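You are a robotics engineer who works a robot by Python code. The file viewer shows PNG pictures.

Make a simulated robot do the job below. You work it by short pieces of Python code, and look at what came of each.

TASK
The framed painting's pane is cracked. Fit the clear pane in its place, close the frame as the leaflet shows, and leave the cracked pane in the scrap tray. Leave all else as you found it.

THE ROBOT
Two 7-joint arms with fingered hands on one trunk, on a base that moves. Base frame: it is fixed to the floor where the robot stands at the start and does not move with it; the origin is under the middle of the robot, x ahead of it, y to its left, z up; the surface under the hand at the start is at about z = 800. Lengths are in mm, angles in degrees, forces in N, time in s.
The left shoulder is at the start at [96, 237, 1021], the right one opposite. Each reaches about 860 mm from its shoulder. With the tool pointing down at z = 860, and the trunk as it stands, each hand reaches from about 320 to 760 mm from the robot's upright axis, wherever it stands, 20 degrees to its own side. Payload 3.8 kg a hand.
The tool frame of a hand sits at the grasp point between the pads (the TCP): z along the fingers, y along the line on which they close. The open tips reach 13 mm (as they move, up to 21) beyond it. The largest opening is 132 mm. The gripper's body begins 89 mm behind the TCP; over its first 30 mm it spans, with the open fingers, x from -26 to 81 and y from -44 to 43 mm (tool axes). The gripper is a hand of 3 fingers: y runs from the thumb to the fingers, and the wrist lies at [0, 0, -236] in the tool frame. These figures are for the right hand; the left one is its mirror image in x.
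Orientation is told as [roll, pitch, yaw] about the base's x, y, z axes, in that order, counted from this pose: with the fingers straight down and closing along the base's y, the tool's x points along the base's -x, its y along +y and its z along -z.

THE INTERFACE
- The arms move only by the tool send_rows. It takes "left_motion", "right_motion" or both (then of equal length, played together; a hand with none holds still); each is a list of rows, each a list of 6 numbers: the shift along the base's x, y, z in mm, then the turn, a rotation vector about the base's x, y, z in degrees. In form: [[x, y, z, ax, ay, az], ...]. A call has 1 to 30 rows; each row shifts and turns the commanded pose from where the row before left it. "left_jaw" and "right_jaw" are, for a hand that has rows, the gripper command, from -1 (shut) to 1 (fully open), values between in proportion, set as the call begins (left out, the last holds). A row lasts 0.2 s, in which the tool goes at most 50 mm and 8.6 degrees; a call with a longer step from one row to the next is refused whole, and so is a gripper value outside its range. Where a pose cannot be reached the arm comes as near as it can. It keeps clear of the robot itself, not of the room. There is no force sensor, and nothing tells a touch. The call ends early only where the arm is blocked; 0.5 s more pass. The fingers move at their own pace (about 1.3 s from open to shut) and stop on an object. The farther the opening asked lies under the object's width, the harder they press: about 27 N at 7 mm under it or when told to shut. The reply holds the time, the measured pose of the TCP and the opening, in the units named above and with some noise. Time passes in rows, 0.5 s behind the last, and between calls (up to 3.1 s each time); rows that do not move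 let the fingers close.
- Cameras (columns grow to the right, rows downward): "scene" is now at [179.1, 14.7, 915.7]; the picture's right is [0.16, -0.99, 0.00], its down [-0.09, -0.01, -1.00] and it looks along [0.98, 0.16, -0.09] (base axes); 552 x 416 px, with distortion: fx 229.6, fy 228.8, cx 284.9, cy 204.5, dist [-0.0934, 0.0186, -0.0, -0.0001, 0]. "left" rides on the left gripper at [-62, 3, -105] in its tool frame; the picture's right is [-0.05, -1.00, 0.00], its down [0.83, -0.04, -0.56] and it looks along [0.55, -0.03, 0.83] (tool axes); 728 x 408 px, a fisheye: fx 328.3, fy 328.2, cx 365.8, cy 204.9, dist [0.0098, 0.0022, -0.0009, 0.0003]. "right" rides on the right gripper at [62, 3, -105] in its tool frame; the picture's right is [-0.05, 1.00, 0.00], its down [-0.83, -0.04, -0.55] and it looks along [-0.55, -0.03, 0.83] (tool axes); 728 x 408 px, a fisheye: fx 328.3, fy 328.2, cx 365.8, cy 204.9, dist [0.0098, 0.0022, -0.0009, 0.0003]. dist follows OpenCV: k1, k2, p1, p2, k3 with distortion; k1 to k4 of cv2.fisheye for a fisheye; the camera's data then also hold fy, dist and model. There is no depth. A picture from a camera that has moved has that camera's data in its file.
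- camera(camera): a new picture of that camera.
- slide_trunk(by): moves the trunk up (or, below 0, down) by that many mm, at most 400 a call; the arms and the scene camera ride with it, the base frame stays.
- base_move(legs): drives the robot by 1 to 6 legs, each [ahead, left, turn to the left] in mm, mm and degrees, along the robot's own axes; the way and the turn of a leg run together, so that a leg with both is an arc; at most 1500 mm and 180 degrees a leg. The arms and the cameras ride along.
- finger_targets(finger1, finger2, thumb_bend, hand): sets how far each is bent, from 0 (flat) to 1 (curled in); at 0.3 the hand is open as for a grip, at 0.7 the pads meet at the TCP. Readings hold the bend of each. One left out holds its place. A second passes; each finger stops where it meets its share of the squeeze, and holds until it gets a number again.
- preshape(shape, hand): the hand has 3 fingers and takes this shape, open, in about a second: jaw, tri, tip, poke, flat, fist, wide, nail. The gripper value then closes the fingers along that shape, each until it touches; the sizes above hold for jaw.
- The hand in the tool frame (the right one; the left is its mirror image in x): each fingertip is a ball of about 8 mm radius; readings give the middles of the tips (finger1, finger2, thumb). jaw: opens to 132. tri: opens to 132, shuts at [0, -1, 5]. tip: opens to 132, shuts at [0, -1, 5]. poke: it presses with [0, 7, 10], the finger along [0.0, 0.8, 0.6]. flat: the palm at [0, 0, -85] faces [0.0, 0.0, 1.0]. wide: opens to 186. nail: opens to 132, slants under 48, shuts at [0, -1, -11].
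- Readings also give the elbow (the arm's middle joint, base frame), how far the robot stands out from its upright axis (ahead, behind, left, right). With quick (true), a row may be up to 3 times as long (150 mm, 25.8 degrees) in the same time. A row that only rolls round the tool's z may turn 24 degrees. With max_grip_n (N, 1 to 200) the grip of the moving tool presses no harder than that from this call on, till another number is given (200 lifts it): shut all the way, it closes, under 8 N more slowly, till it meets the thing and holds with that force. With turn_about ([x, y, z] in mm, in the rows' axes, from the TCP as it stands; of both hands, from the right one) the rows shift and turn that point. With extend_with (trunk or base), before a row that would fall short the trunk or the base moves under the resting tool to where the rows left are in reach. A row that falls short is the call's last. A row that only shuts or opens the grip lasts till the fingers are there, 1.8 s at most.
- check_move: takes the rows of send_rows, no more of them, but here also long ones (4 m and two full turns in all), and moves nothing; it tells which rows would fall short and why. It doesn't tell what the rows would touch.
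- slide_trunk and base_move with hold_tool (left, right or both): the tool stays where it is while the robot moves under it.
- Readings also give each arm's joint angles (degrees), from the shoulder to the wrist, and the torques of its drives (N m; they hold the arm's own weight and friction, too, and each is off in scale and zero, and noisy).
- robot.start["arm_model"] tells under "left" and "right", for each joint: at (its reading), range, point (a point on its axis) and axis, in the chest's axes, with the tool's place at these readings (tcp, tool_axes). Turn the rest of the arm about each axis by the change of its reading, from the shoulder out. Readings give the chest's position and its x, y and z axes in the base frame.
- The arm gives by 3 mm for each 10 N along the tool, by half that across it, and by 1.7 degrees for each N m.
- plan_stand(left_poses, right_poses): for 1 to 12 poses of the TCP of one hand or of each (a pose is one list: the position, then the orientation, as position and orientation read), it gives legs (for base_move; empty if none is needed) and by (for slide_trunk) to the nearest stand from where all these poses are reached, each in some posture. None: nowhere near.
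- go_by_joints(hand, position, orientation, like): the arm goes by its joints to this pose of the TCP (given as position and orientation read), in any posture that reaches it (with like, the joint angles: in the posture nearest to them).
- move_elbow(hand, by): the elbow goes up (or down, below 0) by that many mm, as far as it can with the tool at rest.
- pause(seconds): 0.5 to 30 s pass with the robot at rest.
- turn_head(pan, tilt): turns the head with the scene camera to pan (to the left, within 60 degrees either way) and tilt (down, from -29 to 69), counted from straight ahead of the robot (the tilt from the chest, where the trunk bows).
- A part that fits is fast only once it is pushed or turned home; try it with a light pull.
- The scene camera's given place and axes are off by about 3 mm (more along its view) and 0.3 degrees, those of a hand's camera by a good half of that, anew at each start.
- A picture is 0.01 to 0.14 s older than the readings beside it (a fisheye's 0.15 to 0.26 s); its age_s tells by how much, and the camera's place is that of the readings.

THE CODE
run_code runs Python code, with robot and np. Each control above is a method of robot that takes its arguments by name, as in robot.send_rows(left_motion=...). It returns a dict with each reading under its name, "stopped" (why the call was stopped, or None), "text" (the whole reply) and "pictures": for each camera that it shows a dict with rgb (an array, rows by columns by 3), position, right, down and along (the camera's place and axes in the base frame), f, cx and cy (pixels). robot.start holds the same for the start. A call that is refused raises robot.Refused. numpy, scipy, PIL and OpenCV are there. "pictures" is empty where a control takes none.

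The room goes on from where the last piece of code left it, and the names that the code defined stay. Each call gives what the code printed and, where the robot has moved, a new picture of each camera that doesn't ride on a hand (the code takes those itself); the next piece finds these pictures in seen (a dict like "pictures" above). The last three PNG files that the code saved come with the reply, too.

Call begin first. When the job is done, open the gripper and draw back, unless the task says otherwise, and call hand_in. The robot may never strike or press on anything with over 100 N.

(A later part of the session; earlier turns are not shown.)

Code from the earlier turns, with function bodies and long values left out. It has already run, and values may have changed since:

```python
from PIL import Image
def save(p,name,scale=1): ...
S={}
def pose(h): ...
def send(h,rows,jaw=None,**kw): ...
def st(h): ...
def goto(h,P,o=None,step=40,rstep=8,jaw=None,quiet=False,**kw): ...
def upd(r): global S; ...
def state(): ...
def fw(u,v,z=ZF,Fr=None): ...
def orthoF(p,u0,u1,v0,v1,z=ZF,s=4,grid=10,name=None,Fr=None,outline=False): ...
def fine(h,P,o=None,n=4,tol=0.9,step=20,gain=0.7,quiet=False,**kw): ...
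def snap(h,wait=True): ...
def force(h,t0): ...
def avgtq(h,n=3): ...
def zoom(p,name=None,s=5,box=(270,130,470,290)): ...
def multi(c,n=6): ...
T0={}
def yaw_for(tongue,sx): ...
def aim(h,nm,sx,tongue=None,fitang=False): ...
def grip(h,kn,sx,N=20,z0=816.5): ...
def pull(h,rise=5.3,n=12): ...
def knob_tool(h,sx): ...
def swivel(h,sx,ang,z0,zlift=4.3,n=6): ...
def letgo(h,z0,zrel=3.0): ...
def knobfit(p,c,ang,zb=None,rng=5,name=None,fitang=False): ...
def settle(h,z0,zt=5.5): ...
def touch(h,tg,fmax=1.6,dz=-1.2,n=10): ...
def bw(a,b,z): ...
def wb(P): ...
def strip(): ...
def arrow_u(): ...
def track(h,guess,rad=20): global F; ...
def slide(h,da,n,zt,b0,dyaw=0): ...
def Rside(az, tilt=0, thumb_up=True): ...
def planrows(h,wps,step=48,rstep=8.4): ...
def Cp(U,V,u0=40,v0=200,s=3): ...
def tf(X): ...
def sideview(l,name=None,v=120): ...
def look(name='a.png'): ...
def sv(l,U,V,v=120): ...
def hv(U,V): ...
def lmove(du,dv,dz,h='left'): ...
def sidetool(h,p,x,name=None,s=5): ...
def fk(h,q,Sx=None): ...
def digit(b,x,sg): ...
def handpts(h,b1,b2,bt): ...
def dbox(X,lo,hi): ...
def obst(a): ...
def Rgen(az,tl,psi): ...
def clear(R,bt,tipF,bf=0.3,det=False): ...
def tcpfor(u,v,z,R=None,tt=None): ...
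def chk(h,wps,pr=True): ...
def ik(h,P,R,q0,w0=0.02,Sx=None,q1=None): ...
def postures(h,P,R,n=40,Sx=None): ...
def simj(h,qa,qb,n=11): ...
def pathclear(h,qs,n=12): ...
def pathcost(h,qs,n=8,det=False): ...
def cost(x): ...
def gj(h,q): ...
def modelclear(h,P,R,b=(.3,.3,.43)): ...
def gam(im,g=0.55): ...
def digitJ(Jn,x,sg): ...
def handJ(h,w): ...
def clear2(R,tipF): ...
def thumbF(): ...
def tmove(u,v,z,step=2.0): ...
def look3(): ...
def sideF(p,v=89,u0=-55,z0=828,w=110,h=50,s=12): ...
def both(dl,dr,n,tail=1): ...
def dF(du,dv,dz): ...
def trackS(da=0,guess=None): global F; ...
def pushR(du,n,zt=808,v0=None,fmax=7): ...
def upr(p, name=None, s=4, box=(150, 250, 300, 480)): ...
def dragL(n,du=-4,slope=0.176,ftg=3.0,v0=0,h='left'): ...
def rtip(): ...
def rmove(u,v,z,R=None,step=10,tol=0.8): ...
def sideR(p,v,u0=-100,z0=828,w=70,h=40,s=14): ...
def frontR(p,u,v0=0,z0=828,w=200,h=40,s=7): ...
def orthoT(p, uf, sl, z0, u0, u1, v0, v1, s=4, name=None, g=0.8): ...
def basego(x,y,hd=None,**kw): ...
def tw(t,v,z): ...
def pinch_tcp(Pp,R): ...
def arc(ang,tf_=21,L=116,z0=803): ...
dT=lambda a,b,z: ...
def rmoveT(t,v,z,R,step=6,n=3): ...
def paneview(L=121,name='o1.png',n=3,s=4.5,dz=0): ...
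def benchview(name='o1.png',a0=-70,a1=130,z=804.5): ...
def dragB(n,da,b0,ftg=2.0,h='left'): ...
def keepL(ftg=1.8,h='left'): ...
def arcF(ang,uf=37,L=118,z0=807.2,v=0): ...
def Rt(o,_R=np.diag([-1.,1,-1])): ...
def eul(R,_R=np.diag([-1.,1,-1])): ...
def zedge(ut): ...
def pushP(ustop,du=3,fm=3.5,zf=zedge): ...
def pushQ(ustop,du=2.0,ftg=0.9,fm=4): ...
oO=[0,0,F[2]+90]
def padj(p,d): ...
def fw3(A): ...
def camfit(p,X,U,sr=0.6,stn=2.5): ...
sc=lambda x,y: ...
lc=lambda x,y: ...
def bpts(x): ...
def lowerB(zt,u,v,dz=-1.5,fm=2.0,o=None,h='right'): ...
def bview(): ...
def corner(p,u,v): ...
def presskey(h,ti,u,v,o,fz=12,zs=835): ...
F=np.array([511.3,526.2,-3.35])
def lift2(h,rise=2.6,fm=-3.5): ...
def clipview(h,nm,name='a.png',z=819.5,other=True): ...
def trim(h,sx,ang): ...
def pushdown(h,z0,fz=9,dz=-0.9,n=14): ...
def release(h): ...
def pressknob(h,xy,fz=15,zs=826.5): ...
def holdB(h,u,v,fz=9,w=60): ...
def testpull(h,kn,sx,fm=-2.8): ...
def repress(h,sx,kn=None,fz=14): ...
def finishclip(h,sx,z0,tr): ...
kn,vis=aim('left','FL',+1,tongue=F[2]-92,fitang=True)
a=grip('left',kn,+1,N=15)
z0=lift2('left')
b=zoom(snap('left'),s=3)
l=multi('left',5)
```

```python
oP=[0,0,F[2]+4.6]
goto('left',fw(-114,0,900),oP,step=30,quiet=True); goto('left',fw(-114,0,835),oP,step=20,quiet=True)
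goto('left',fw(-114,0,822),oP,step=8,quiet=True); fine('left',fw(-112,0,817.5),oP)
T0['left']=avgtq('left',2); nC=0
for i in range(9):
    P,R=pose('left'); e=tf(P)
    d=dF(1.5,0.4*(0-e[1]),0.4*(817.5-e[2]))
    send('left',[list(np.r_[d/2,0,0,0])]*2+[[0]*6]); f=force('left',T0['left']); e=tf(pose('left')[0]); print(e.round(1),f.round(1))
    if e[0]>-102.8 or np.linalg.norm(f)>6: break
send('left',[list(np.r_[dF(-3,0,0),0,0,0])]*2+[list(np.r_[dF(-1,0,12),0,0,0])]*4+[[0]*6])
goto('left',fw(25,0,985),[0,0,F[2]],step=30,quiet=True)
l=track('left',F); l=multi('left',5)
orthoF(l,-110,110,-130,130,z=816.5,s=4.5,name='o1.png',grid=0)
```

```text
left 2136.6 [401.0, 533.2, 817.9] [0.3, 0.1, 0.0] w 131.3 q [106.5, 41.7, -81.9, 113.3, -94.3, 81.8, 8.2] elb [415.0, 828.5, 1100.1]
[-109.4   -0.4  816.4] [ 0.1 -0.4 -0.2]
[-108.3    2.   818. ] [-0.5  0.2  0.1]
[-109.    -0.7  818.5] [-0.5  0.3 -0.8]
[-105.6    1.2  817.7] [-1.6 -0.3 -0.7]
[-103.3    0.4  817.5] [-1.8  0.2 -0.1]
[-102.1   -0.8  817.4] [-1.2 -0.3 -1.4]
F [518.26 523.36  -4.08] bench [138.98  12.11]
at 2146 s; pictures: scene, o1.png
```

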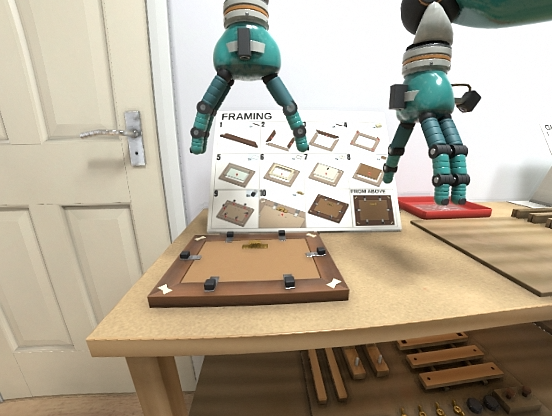

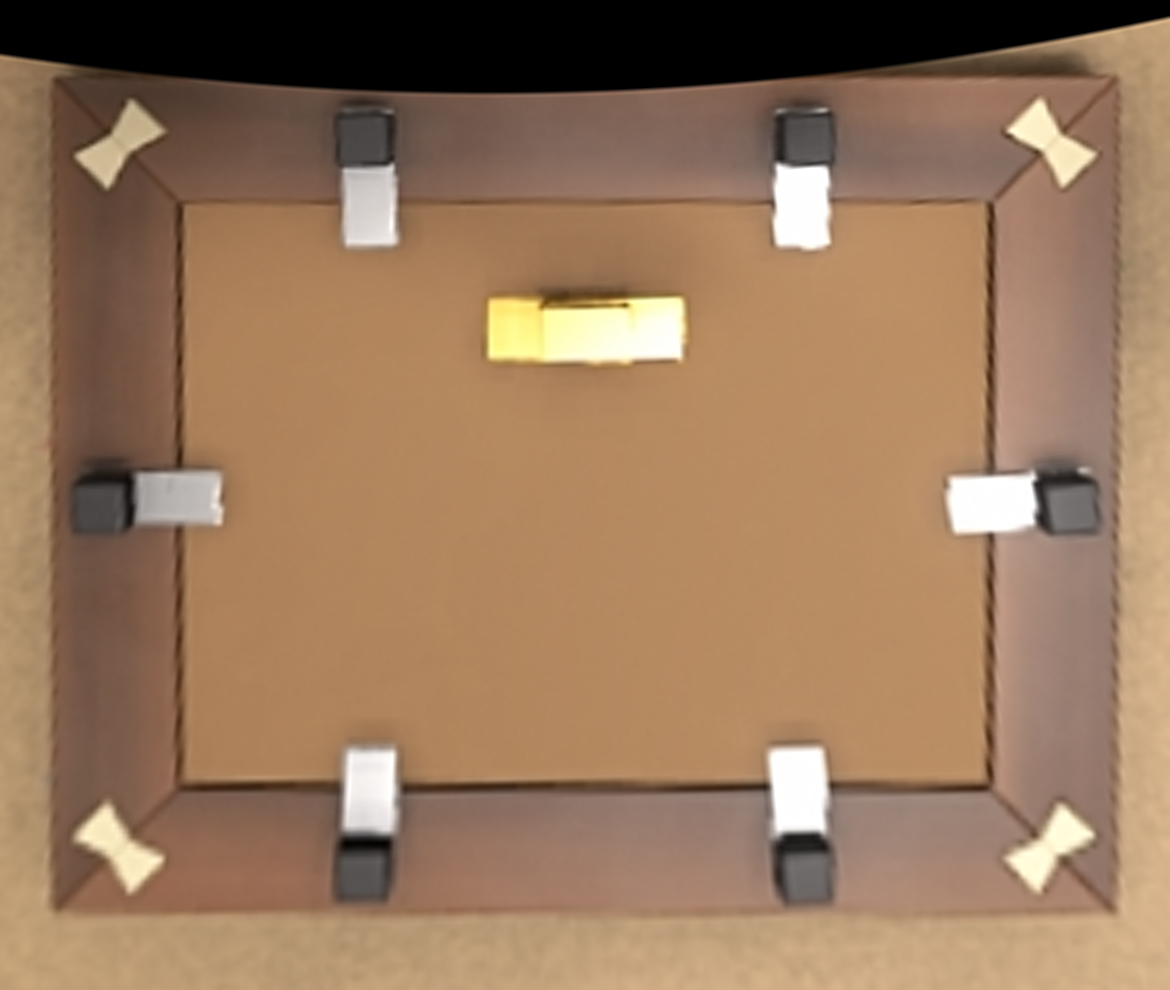

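```python
upd(robot.preshape(shape='jaw',hand='right'))
goto('right',[480,150,1000],[0,0,60],step=35,jaw=1,quiet=True); state(); r=multi('right',3); save(r,'c.png',1.5)
goto('left',[370,700,1020],[0,0,0],step=35,jaw=1)
goto('right',[370,280,1020],[0,0,0],step=35,jaw=1)
print(robot.start['robot x, y, heading'],robot.start['head pan, tilt'],S['stands out'])
Image.fromarray(robot.start['pictures']['scene']['rgb']).resize((1104,832),Image.LANCZOS).save('a.png')
```

```text
left 2151.0 [369.8, 699.4, 1019.0] [0.1, -0.1, -0.2] w 131.9 q [115.3, 78.0, -63.0, 130.3, -65.6, 95.8, -5.8] elb [316.1, 989.9, 1213.1]
right 2152.9 [369.9, 278.8, 1020.4] [-0.3, -0.3, 0.2] w 131.1 q [115.8, 88.9, -62.9, 126.4, 115.3, -98.4, -26.1] elb [219.2, 30.9, 1201.6]
[0.2, 0.6, -0.0] [9.2, 5.0] [445.0, 280.0, 528.0, 563.0]
at 2153 s; pictures: scene, c.png, a.png
```

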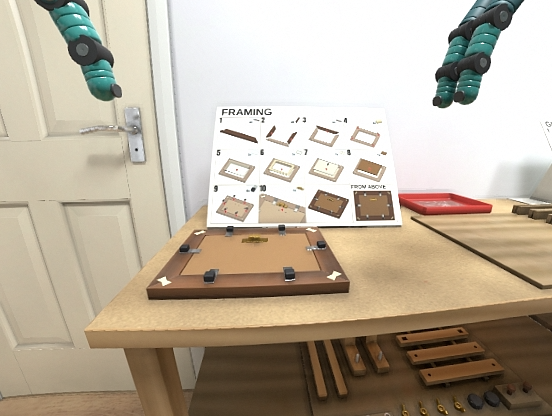

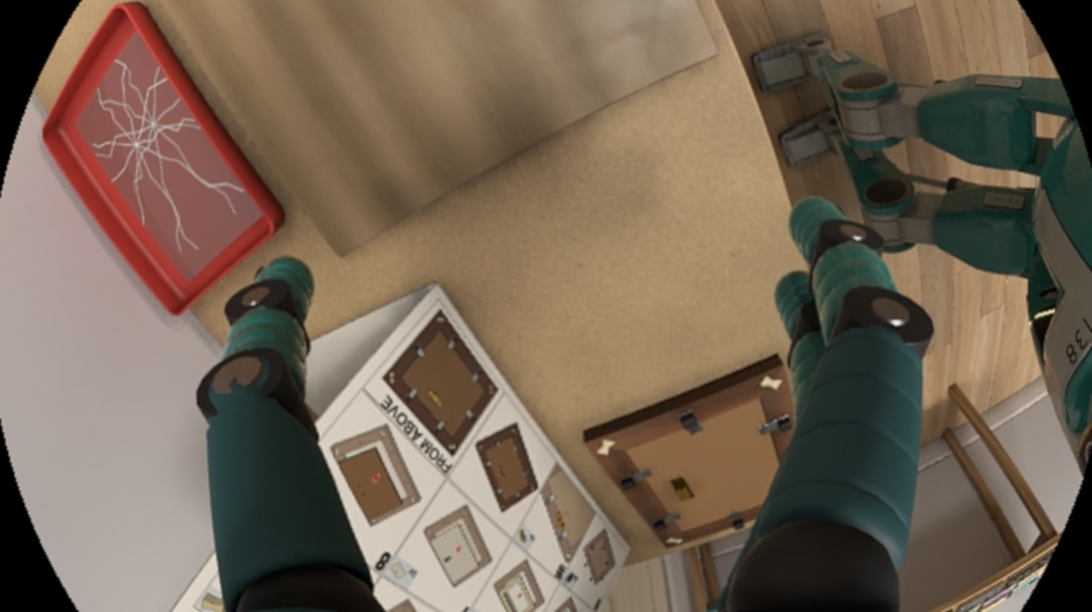

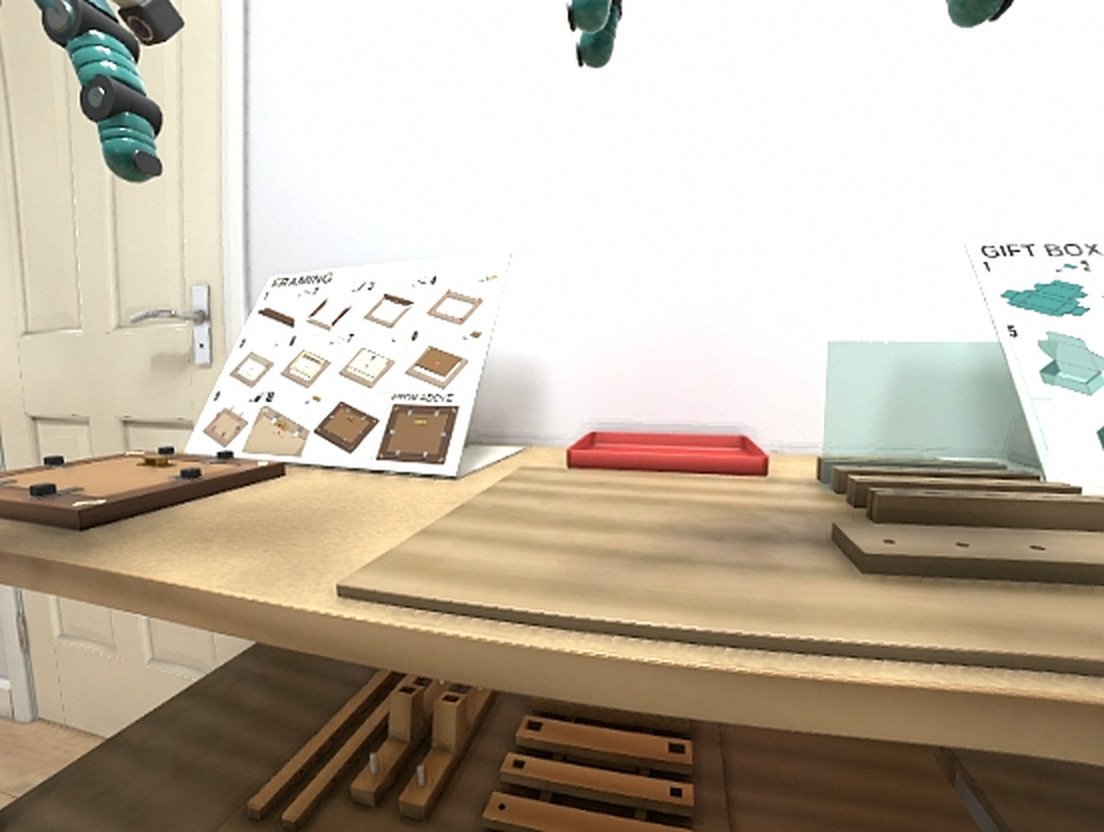

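```python
basego(-30,250,0); basego(-10,0,0); upd(robot.turn_head(pan=9.2,tilt=5+0)); state()
s=multi('scene',3); print(s['position'],s['along'],robot.start['pictures']['scene']['position'],robot.start['pictures']['scene']['along'])
save(s,'a.png',2); st('left'); st('right')
```

```text
base None [-21.6, 249.3, 0.2]
base None [-9.5, 0.5, 0.3]
[179.6  16.5 993.8] [ 0.98  0.16 -0.09] [179.1  14.7 915.7] [ 0.98  0.16 -0.09]
left 2160.9 [347.6, 179.4, 1018.3] [0.2, -0.1, 3.3] w 131.9 q [118.9, 78.5, -62.1, 129.7, -63.2, 97.5, -5.4] elb [278.2, 463.8, 1205.8]
right 2160.9 [370.8, -238.5, 1020.8] [-0.1, -0.1, 3.8] w 131.1 q [115.7, 89.0, -62.9, 126.2, 115.4, -98.4, -26.4] elb [231.4, -499.0, 1200.5]
at 2161 s; pictures: scene, a.png
```

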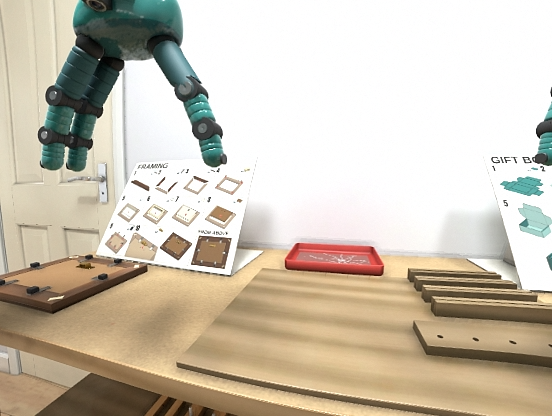

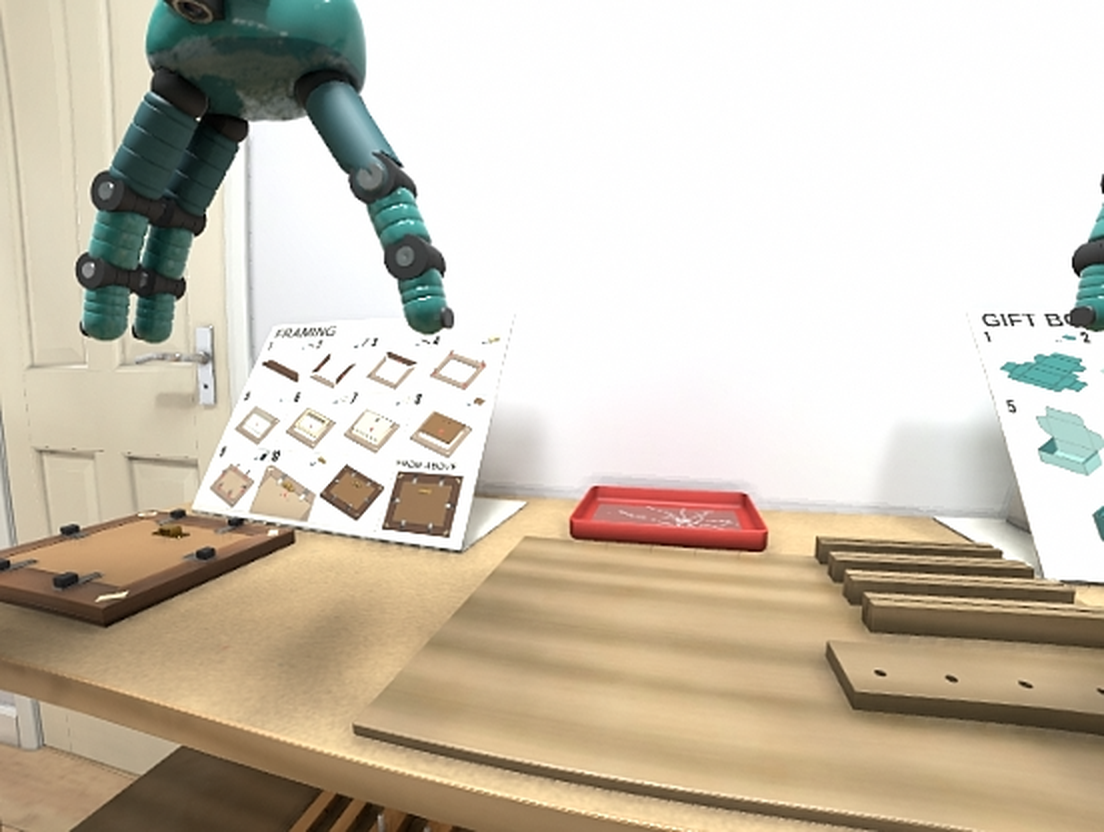

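Request:
hand_in()

```text
Handed in.
```

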